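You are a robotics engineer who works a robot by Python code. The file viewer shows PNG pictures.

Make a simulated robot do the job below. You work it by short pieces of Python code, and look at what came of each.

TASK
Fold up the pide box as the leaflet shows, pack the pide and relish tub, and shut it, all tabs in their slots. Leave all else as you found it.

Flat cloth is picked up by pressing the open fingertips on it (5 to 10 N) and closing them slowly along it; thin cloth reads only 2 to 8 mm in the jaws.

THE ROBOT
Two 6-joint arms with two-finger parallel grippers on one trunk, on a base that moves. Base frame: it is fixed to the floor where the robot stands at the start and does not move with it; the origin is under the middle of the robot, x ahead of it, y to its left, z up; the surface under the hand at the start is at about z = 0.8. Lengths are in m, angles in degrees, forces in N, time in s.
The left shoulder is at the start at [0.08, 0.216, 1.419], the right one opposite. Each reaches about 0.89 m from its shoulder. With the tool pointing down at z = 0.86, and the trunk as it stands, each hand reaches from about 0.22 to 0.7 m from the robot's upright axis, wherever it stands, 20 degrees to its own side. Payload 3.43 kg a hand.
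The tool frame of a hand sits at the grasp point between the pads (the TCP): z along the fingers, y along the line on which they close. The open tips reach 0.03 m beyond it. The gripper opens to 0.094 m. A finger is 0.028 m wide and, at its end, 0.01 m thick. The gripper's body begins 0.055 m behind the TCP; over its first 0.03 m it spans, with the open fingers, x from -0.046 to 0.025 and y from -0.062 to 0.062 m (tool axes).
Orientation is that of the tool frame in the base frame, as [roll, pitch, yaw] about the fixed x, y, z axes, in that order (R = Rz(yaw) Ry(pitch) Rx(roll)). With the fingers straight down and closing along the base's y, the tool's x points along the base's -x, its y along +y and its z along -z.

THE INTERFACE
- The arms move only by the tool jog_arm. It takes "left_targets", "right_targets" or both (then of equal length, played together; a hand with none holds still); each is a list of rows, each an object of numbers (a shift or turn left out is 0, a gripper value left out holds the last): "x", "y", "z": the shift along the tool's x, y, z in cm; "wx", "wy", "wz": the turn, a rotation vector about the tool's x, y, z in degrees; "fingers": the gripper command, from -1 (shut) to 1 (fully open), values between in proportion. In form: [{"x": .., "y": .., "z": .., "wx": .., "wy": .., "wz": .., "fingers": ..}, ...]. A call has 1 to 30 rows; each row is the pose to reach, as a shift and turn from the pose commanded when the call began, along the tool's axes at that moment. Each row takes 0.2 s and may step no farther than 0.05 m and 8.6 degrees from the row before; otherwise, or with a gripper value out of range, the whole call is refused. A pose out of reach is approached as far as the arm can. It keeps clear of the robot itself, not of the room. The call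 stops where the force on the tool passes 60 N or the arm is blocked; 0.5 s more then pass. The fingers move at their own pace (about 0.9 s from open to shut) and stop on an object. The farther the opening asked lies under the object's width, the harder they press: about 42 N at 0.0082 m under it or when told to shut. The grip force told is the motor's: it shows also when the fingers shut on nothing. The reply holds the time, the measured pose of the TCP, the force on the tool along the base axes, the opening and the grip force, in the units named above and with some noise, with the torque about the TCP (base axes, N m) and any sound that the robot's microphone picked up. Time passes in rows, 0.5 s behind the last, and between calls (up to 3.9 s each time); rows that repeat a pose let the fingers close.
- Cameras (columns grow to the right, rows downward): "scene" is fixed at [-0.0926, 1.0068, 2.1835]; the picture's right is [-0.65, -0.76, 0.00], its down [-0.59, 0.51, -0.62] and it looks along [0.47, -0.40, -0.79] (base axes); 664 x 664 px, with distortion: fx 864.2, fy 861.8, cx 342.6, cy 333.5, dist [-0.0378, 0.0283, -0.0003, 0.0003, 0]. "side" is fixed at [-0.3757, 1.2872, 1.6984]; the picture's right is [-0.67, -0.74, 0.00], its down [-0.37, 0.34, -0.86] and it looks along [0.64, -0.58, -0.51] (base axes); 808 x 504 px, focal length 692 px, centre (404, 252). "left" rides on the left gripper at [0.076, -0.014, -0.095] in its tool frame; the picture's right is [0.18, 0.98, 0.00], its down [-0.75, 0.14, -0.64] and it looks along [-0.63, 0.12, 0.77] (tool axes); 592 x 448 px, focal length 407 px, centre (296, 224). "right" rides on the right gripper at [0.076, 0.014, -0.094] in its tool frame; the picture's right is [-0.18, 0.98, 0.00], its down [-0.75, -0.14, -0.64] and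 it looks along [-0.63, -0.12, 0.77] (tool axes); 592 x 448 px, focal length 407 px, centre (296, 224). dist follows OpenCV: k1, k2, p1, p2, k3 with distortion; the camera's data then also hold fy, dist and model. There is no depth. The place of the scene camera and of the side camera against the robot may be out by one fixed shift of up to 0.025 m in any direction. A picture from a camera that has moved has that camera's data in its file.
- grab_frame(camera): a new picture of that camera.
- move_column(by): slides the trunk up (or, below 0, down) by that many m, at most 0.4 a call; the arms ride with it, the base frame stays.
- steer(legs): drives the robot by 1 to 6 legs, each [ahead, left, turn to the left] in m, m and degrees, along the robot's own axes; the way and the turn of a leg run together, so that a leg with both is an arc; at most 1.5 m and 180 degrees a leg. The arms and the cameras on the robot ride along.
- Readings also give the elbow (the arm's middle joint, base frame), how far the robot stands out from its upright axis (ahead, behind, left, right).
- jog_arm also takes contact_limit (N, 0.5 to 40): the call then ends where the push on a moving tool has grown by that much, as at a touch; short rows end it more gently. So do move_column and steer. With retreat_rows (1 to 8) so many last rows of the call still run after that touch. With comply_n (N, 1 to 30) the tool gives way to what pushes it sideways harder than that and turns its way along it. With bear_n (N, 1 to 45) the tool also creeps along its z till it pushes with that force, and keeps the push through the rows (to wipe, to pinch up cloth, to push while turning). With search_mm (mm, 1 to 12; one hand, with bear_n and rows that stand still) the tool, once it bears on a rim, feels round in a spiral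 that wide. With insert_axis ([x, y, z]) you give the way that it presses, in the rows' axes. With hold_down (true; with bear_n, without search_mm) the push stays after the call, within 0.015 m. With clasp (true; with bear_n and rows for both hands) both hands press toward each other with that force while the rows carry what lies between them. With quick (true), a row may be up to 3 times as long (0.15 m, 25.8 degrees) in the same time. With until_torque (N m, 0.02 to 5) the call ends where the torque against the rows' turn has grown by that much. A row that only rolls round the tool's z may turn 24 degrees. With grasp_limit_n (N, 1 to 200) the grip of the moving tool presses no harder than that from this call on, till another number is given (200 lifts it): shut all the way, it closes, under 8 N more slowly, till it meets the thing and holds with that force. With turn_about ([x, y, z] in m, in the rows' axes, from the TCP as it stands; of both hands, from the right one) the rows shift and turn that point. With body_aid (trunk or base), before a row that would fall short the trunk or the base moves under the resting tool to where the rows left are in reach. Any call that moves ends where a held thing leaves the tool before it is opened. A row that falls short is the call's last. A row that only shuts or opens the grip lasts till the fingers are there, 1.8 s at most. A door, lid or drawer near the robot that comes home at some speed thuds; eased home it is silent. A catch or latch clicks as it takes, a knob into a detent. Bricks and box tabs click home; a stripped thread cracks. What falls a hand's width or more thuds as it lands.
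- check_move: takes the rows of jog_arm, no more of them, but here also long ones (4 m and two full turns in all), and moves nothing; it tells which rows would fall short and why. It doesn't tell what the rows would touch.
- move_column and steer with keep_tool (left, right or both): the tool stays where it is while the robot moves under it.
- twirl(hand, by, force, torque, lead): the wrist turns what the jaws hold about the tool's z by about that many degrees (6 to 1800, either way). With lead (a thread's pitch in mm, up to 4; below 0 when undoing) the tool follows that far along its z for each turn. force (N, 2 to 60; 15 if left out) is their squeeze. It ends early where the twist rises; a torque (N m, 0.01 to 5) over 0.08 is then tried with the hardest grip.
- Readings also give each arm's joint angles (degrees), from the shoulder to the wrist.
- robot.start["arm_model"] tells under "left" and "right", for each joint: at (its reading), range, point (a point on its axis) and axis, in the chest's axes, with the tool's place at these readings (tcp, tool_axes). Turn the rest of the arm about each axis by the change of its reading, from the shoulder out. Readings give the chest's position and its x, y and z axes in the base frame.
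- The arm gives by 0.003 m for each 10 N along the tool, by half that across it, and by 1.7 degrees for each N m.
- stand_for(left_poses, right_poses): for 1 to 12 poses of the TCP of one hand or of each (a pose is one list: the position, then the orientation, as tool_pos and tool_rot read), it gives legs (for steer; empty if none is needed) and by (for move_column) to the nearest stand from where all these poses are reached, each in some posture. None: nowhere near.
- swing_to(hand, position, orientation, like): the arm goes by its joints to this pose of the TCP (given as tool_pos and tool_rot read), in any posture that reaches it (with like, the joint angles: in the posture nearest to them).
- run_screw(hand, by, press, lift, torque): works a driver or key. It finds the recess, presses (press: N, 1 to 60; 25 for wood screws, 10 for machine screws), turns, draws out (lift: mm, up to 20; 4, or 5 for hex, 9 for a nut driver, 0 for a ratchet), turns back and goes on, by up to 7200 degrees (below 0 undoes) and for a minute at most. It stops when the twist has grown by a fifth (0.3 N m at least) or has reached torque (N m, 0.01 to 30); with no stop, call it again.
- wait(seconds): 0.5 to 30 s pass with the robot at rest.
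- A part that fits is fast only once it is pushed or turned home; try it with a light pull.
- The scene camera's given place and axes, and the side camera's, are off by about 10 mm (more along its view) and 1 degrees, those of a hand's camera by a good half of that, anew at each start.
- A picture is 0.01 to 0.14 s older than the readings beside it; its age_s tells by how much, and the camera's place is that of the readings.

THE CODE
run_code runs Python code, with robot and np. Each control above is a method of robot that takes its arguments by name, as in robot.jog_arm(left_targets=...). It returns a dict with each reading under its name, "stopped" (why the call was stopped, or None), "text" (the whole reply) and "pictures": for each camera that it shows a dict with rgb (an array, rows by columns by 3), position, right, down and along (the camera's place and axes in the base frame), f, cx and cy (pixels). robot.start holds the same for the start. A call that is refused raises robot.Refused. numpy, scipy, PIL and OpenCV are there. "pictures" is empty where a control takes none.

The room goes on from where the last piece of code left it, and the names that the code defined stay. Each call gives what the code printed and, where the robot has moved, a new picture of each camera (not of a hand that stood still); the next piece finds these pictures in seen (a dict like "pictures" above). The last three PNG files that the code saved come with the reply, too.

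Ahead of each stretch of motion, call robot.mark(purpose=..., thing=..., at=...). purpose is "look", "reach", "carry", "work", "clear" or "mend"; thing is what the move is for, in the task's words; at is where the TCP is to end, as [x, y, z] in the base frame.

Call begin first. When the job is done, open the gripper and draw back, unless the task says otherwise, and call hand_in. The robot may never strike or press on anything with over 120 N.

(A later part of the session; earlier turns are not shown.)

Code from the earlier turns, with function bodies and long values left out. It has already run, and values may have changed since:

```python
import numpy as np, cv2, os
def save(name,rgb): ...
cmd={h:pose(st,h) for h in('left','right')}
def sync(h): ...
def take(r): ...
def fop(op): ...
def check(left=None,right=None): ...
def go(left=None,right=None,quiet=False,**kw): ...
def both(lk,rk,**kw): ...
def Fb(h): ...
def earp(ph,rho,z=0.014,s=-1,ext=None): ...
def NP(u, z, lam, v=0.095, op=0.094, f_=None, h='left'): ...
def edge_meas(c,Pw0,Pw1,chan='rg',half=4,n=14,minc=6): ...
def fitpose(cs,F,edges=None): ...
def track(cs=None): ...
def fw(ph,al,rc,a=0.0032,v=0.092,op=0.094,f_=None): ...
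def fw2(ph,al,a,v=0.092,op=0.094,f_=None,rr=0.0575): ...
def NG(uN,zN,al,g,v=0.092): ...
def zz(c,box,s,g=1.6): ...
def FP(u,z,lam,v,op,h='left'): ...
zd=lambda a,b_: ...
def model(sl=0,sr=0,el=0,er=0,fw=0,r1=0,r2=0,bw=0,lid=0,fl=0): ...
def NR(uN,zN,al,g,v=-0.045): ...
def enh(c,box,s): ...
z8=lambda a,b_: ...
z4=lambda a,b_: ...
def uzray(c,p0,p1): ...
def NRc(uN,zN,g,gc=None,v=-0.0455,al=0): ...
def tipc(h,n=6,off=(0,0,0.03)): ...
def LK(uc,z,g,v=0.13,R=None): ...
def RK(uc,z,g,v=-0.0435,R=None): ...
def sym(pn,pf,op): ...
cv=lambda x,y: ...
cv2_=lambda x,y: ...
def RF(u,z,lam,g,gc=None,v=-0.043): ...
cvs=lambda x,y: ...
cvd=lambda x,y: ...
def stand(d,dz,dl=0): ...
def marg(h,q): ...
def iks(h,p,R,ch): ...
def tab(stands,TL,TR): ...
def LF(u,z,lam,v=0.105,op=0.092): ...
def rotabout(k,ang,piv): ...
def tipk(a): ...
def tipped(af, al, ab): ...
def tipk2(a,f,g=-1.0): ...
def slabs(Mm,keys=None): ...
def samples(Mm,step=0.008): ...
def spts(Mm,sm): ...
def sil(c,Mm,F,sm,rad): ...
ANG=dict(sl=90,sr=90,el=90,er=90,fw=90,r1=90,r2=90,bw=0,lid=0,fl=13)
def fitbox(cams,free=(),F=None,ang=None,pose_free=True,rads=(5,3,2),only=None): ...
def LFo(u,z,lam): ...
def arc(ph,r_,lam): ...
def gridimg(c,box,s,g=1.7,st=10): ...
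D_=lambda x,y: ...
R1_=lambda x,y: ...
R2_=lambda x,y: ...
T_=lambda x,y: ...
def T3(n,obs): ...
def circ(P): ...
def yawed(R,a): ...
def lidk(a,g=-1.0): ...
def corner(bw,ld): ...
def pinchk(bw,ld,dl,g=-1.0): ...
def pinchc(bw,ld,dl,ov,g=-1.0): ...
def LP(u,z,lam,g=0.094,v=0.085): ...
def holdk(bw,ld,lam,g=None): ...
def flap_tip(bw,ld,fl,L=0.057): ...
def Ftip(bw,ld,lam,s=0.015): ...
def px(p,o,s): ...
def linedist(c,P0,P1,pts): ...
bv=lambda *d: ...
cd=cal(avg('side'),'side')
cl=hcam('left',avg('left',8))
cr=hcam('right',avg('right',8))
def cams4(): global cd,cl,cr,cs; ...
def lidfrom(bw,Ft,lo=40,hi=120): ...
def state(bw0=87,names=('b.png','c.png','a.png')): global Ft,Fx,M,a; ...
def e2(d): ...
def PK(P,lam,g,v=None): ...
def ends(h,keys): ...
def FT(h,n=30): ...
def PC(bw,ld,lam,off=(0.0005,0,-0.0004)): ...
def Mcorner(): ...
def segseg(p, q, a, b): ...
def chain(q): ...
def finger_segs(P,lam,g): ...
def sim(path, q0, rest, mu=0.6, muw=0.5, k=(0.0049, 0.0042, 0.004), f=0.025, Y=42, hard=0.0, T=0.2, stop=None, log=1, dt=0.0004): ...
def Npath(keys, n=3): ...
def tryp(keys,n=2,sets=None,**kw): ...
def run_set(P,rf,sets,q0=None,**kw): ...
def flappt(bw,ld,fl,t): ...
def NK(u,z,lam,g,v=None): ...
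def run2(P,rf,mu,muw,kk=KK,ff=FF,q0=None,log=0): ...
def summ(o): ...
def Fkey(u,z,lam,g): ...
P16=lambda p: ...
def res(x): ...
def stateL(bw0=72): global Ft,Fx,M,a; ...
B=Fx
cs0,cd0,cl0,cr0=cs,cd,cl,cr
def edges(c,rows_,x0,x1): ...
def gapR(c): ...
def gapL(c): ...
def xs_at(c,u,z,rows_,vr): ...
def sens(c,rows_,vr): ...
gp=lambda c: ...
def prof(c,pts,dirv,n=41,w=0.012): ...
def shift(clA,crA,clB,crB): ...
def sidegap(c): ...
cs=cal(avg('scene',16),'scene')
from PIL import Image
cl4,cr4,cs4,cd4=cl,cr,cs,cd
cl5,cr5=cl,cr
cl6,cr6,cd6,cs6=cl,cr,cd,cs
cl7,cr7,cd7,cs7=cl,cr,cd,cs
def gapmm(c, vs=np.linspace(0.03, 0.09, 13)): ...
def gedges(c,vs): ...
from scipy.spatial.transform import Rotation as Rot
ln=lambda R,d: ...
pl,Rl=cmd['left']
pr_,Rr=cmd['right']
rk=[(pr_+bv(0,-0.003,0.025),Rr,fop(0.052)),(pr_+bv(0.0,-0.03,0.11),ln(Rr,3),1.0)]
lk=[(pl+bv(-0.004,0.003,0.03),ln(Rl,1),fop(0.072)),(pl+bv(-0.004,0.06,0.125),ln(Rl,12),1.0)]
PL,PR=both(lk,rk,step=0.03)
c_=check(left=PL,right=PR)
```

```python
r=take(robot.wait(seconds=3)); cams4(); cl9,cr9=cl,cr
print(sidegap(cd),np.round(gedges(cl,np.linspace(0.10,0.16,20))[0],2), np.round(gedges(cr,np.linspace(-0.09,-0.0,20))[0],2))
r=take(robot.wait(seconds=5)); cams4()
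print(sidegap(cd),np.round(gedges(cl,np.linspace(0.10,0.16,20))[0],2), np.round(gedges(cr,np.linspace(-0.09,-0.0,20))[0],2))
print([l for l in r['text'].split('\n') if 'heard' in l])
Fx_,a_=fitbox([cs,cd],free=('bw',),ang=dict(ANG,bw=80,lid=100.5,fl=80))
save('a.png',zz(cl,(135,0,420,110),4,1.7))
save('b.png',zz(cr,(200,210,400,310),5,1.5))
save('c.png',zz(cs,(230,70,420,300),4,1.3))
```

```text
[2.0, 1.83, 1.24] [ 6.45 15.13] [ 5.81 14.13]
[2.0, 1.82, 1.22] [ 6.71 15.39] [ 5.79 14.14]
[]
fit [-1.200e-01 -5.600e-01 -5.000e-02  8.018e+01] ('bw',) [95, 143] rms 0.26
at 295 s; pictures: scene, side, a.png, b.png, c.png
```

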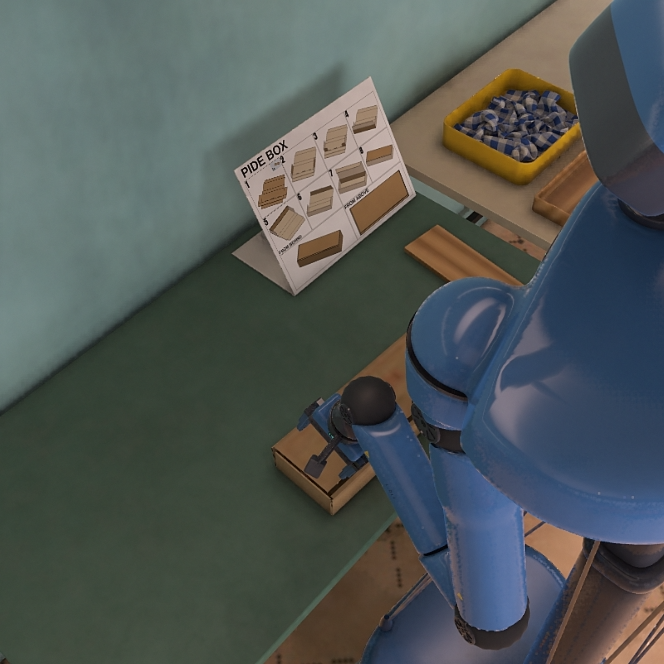

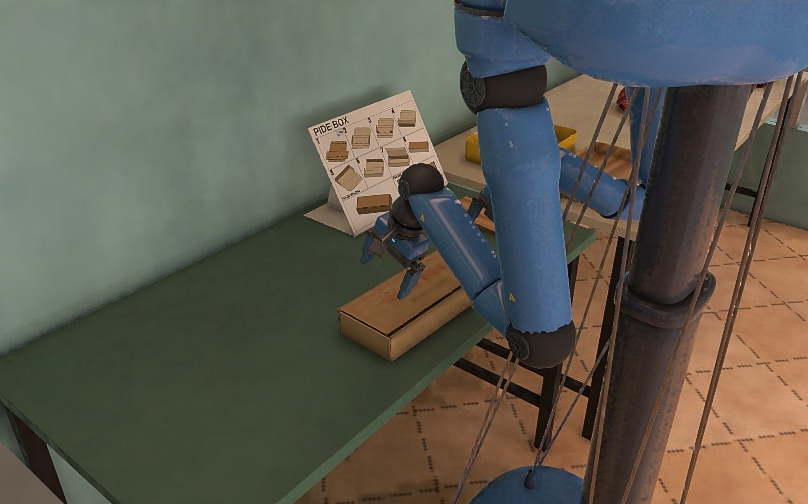

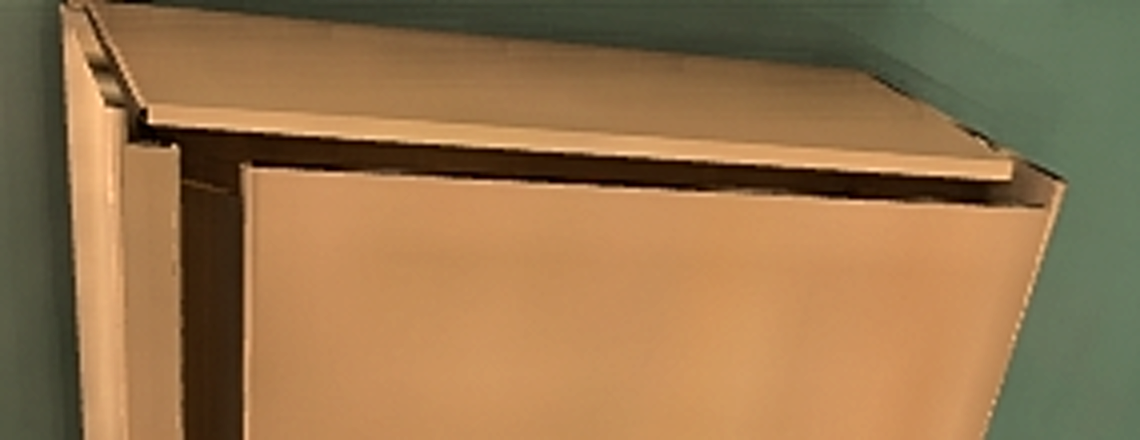

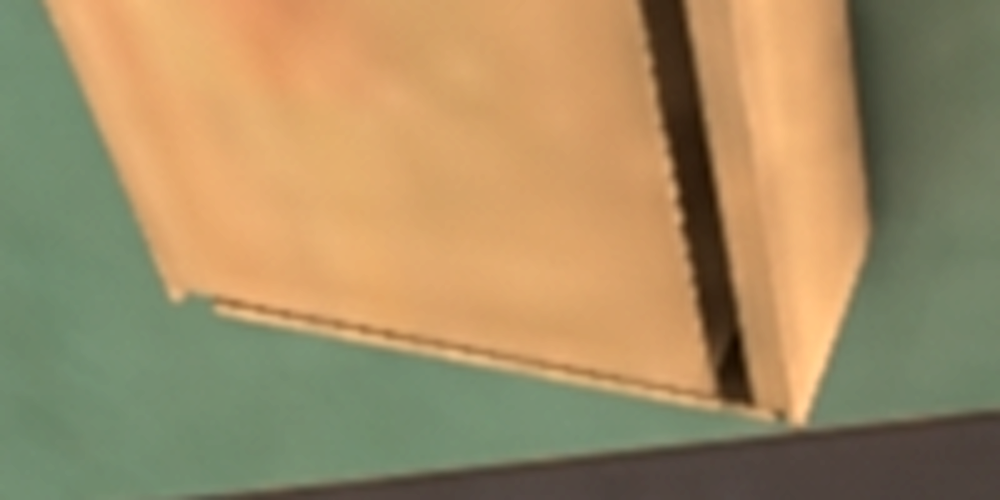

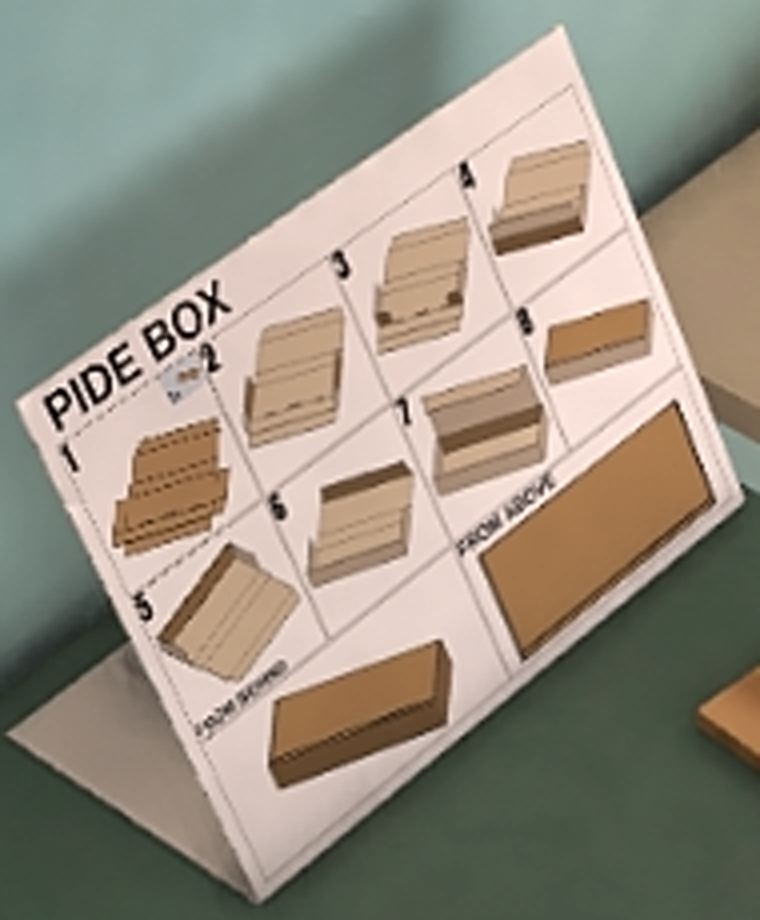

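```python
G=globals()
ims=[]
for k in ['c1','cl0','cr0','c2','cl1','cr1','c0_','c1_']:
    im=Image.fromarray(G[k]['rgb']).resize((444,336)); ims.append(np.array(im))
Image.fromarray(np.vstack([np.hstack(ims[:3]),np.hstack(ims[3:6]),np.hstack(ims[6:]+[ims[0]*0])])).save('a.png')
save('b.png',np.hstack([np.array(zz(G[k],(320,200,500,370),3,1.5)) for k in('cd0','cd1')]) if False else zz(cd0,(320,200,500,370),4,1.5))
print({k:v for k,v in G['G'].items() if k in('zh','u0','W','D','Hb','Ll','Hl','Hs')} if 'G' in G else None)
for k in('cs0','cd0','cl0','cr0','cl1','cr1'): print(k,[ (q,G[k][q]) for q in G[k] if q in('time','t','age_s')])
```

```text
{'u0': 0.0158}
cs0 [('age_s', 0.031)]
cd0 [('age_s', 0.037)]
cl0 [('age_s', 0.025)]
cr0 [('age_s', 0.05)]
cl1 [('age_s', 0.026)]
cr1 [('age_s', 0.05)]
at 295 s; pictures: a.png, b.png
```

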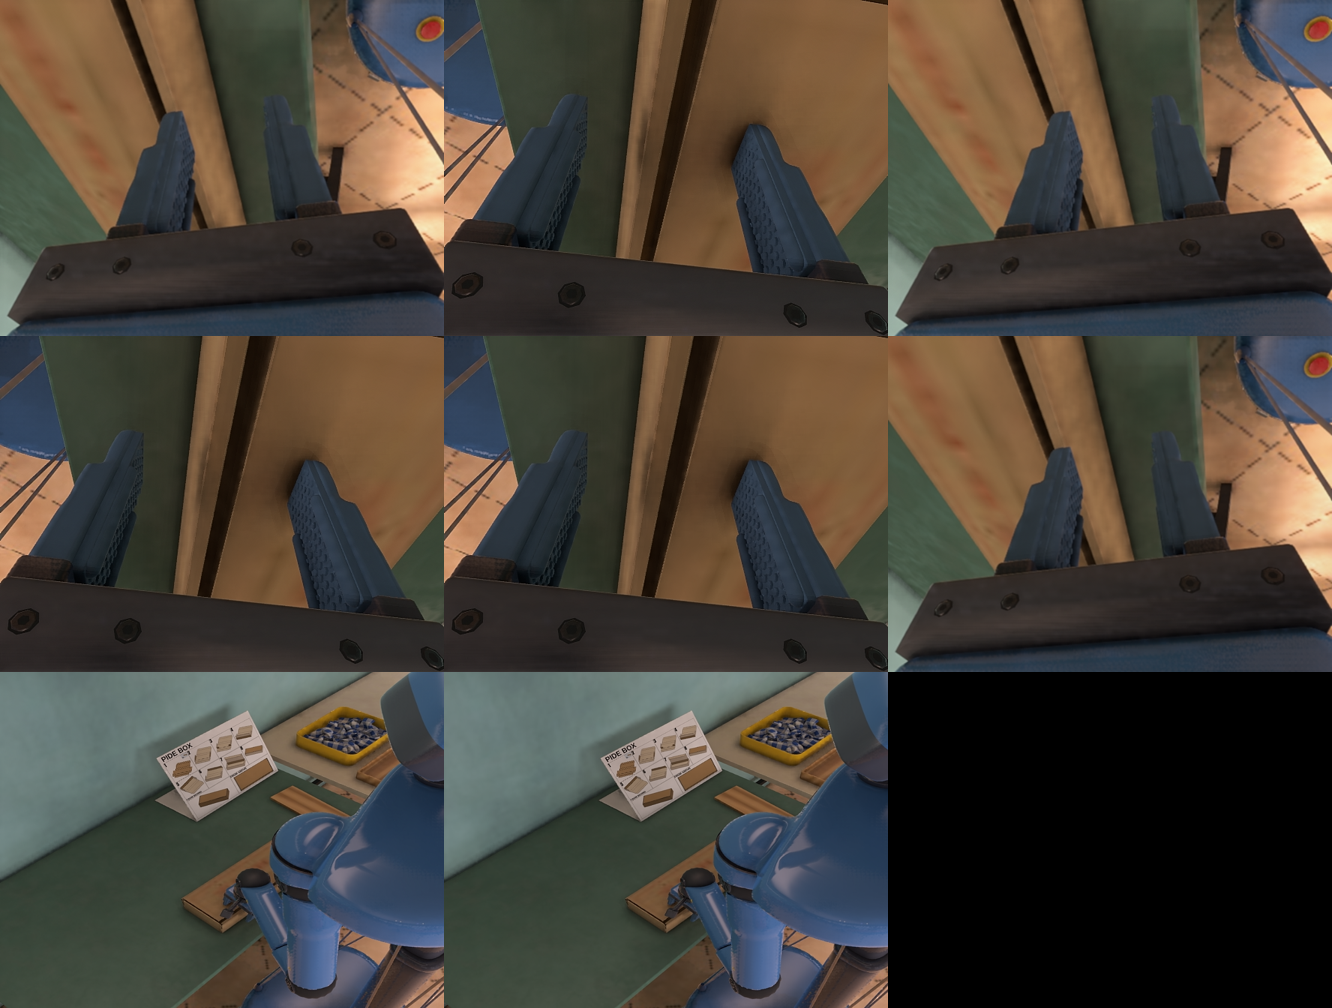

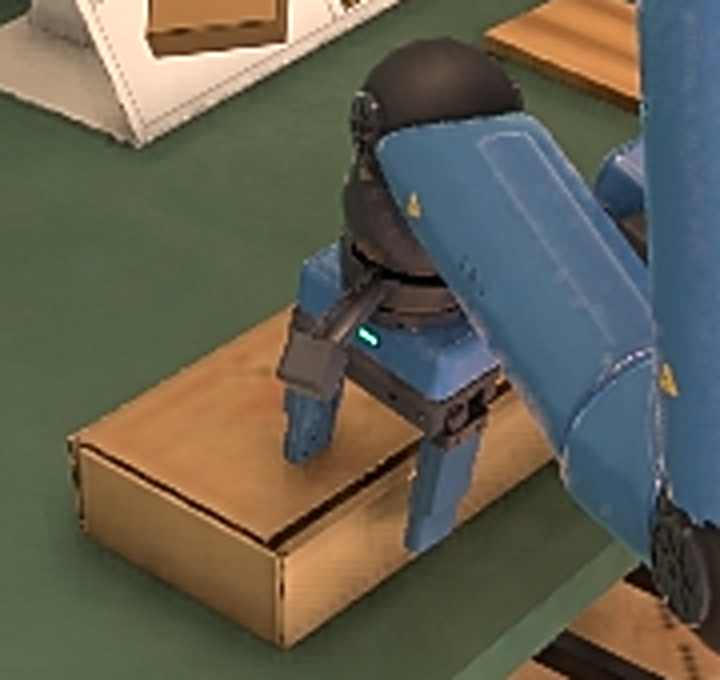

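Request:
hand_in()

```text
Handed in.
```

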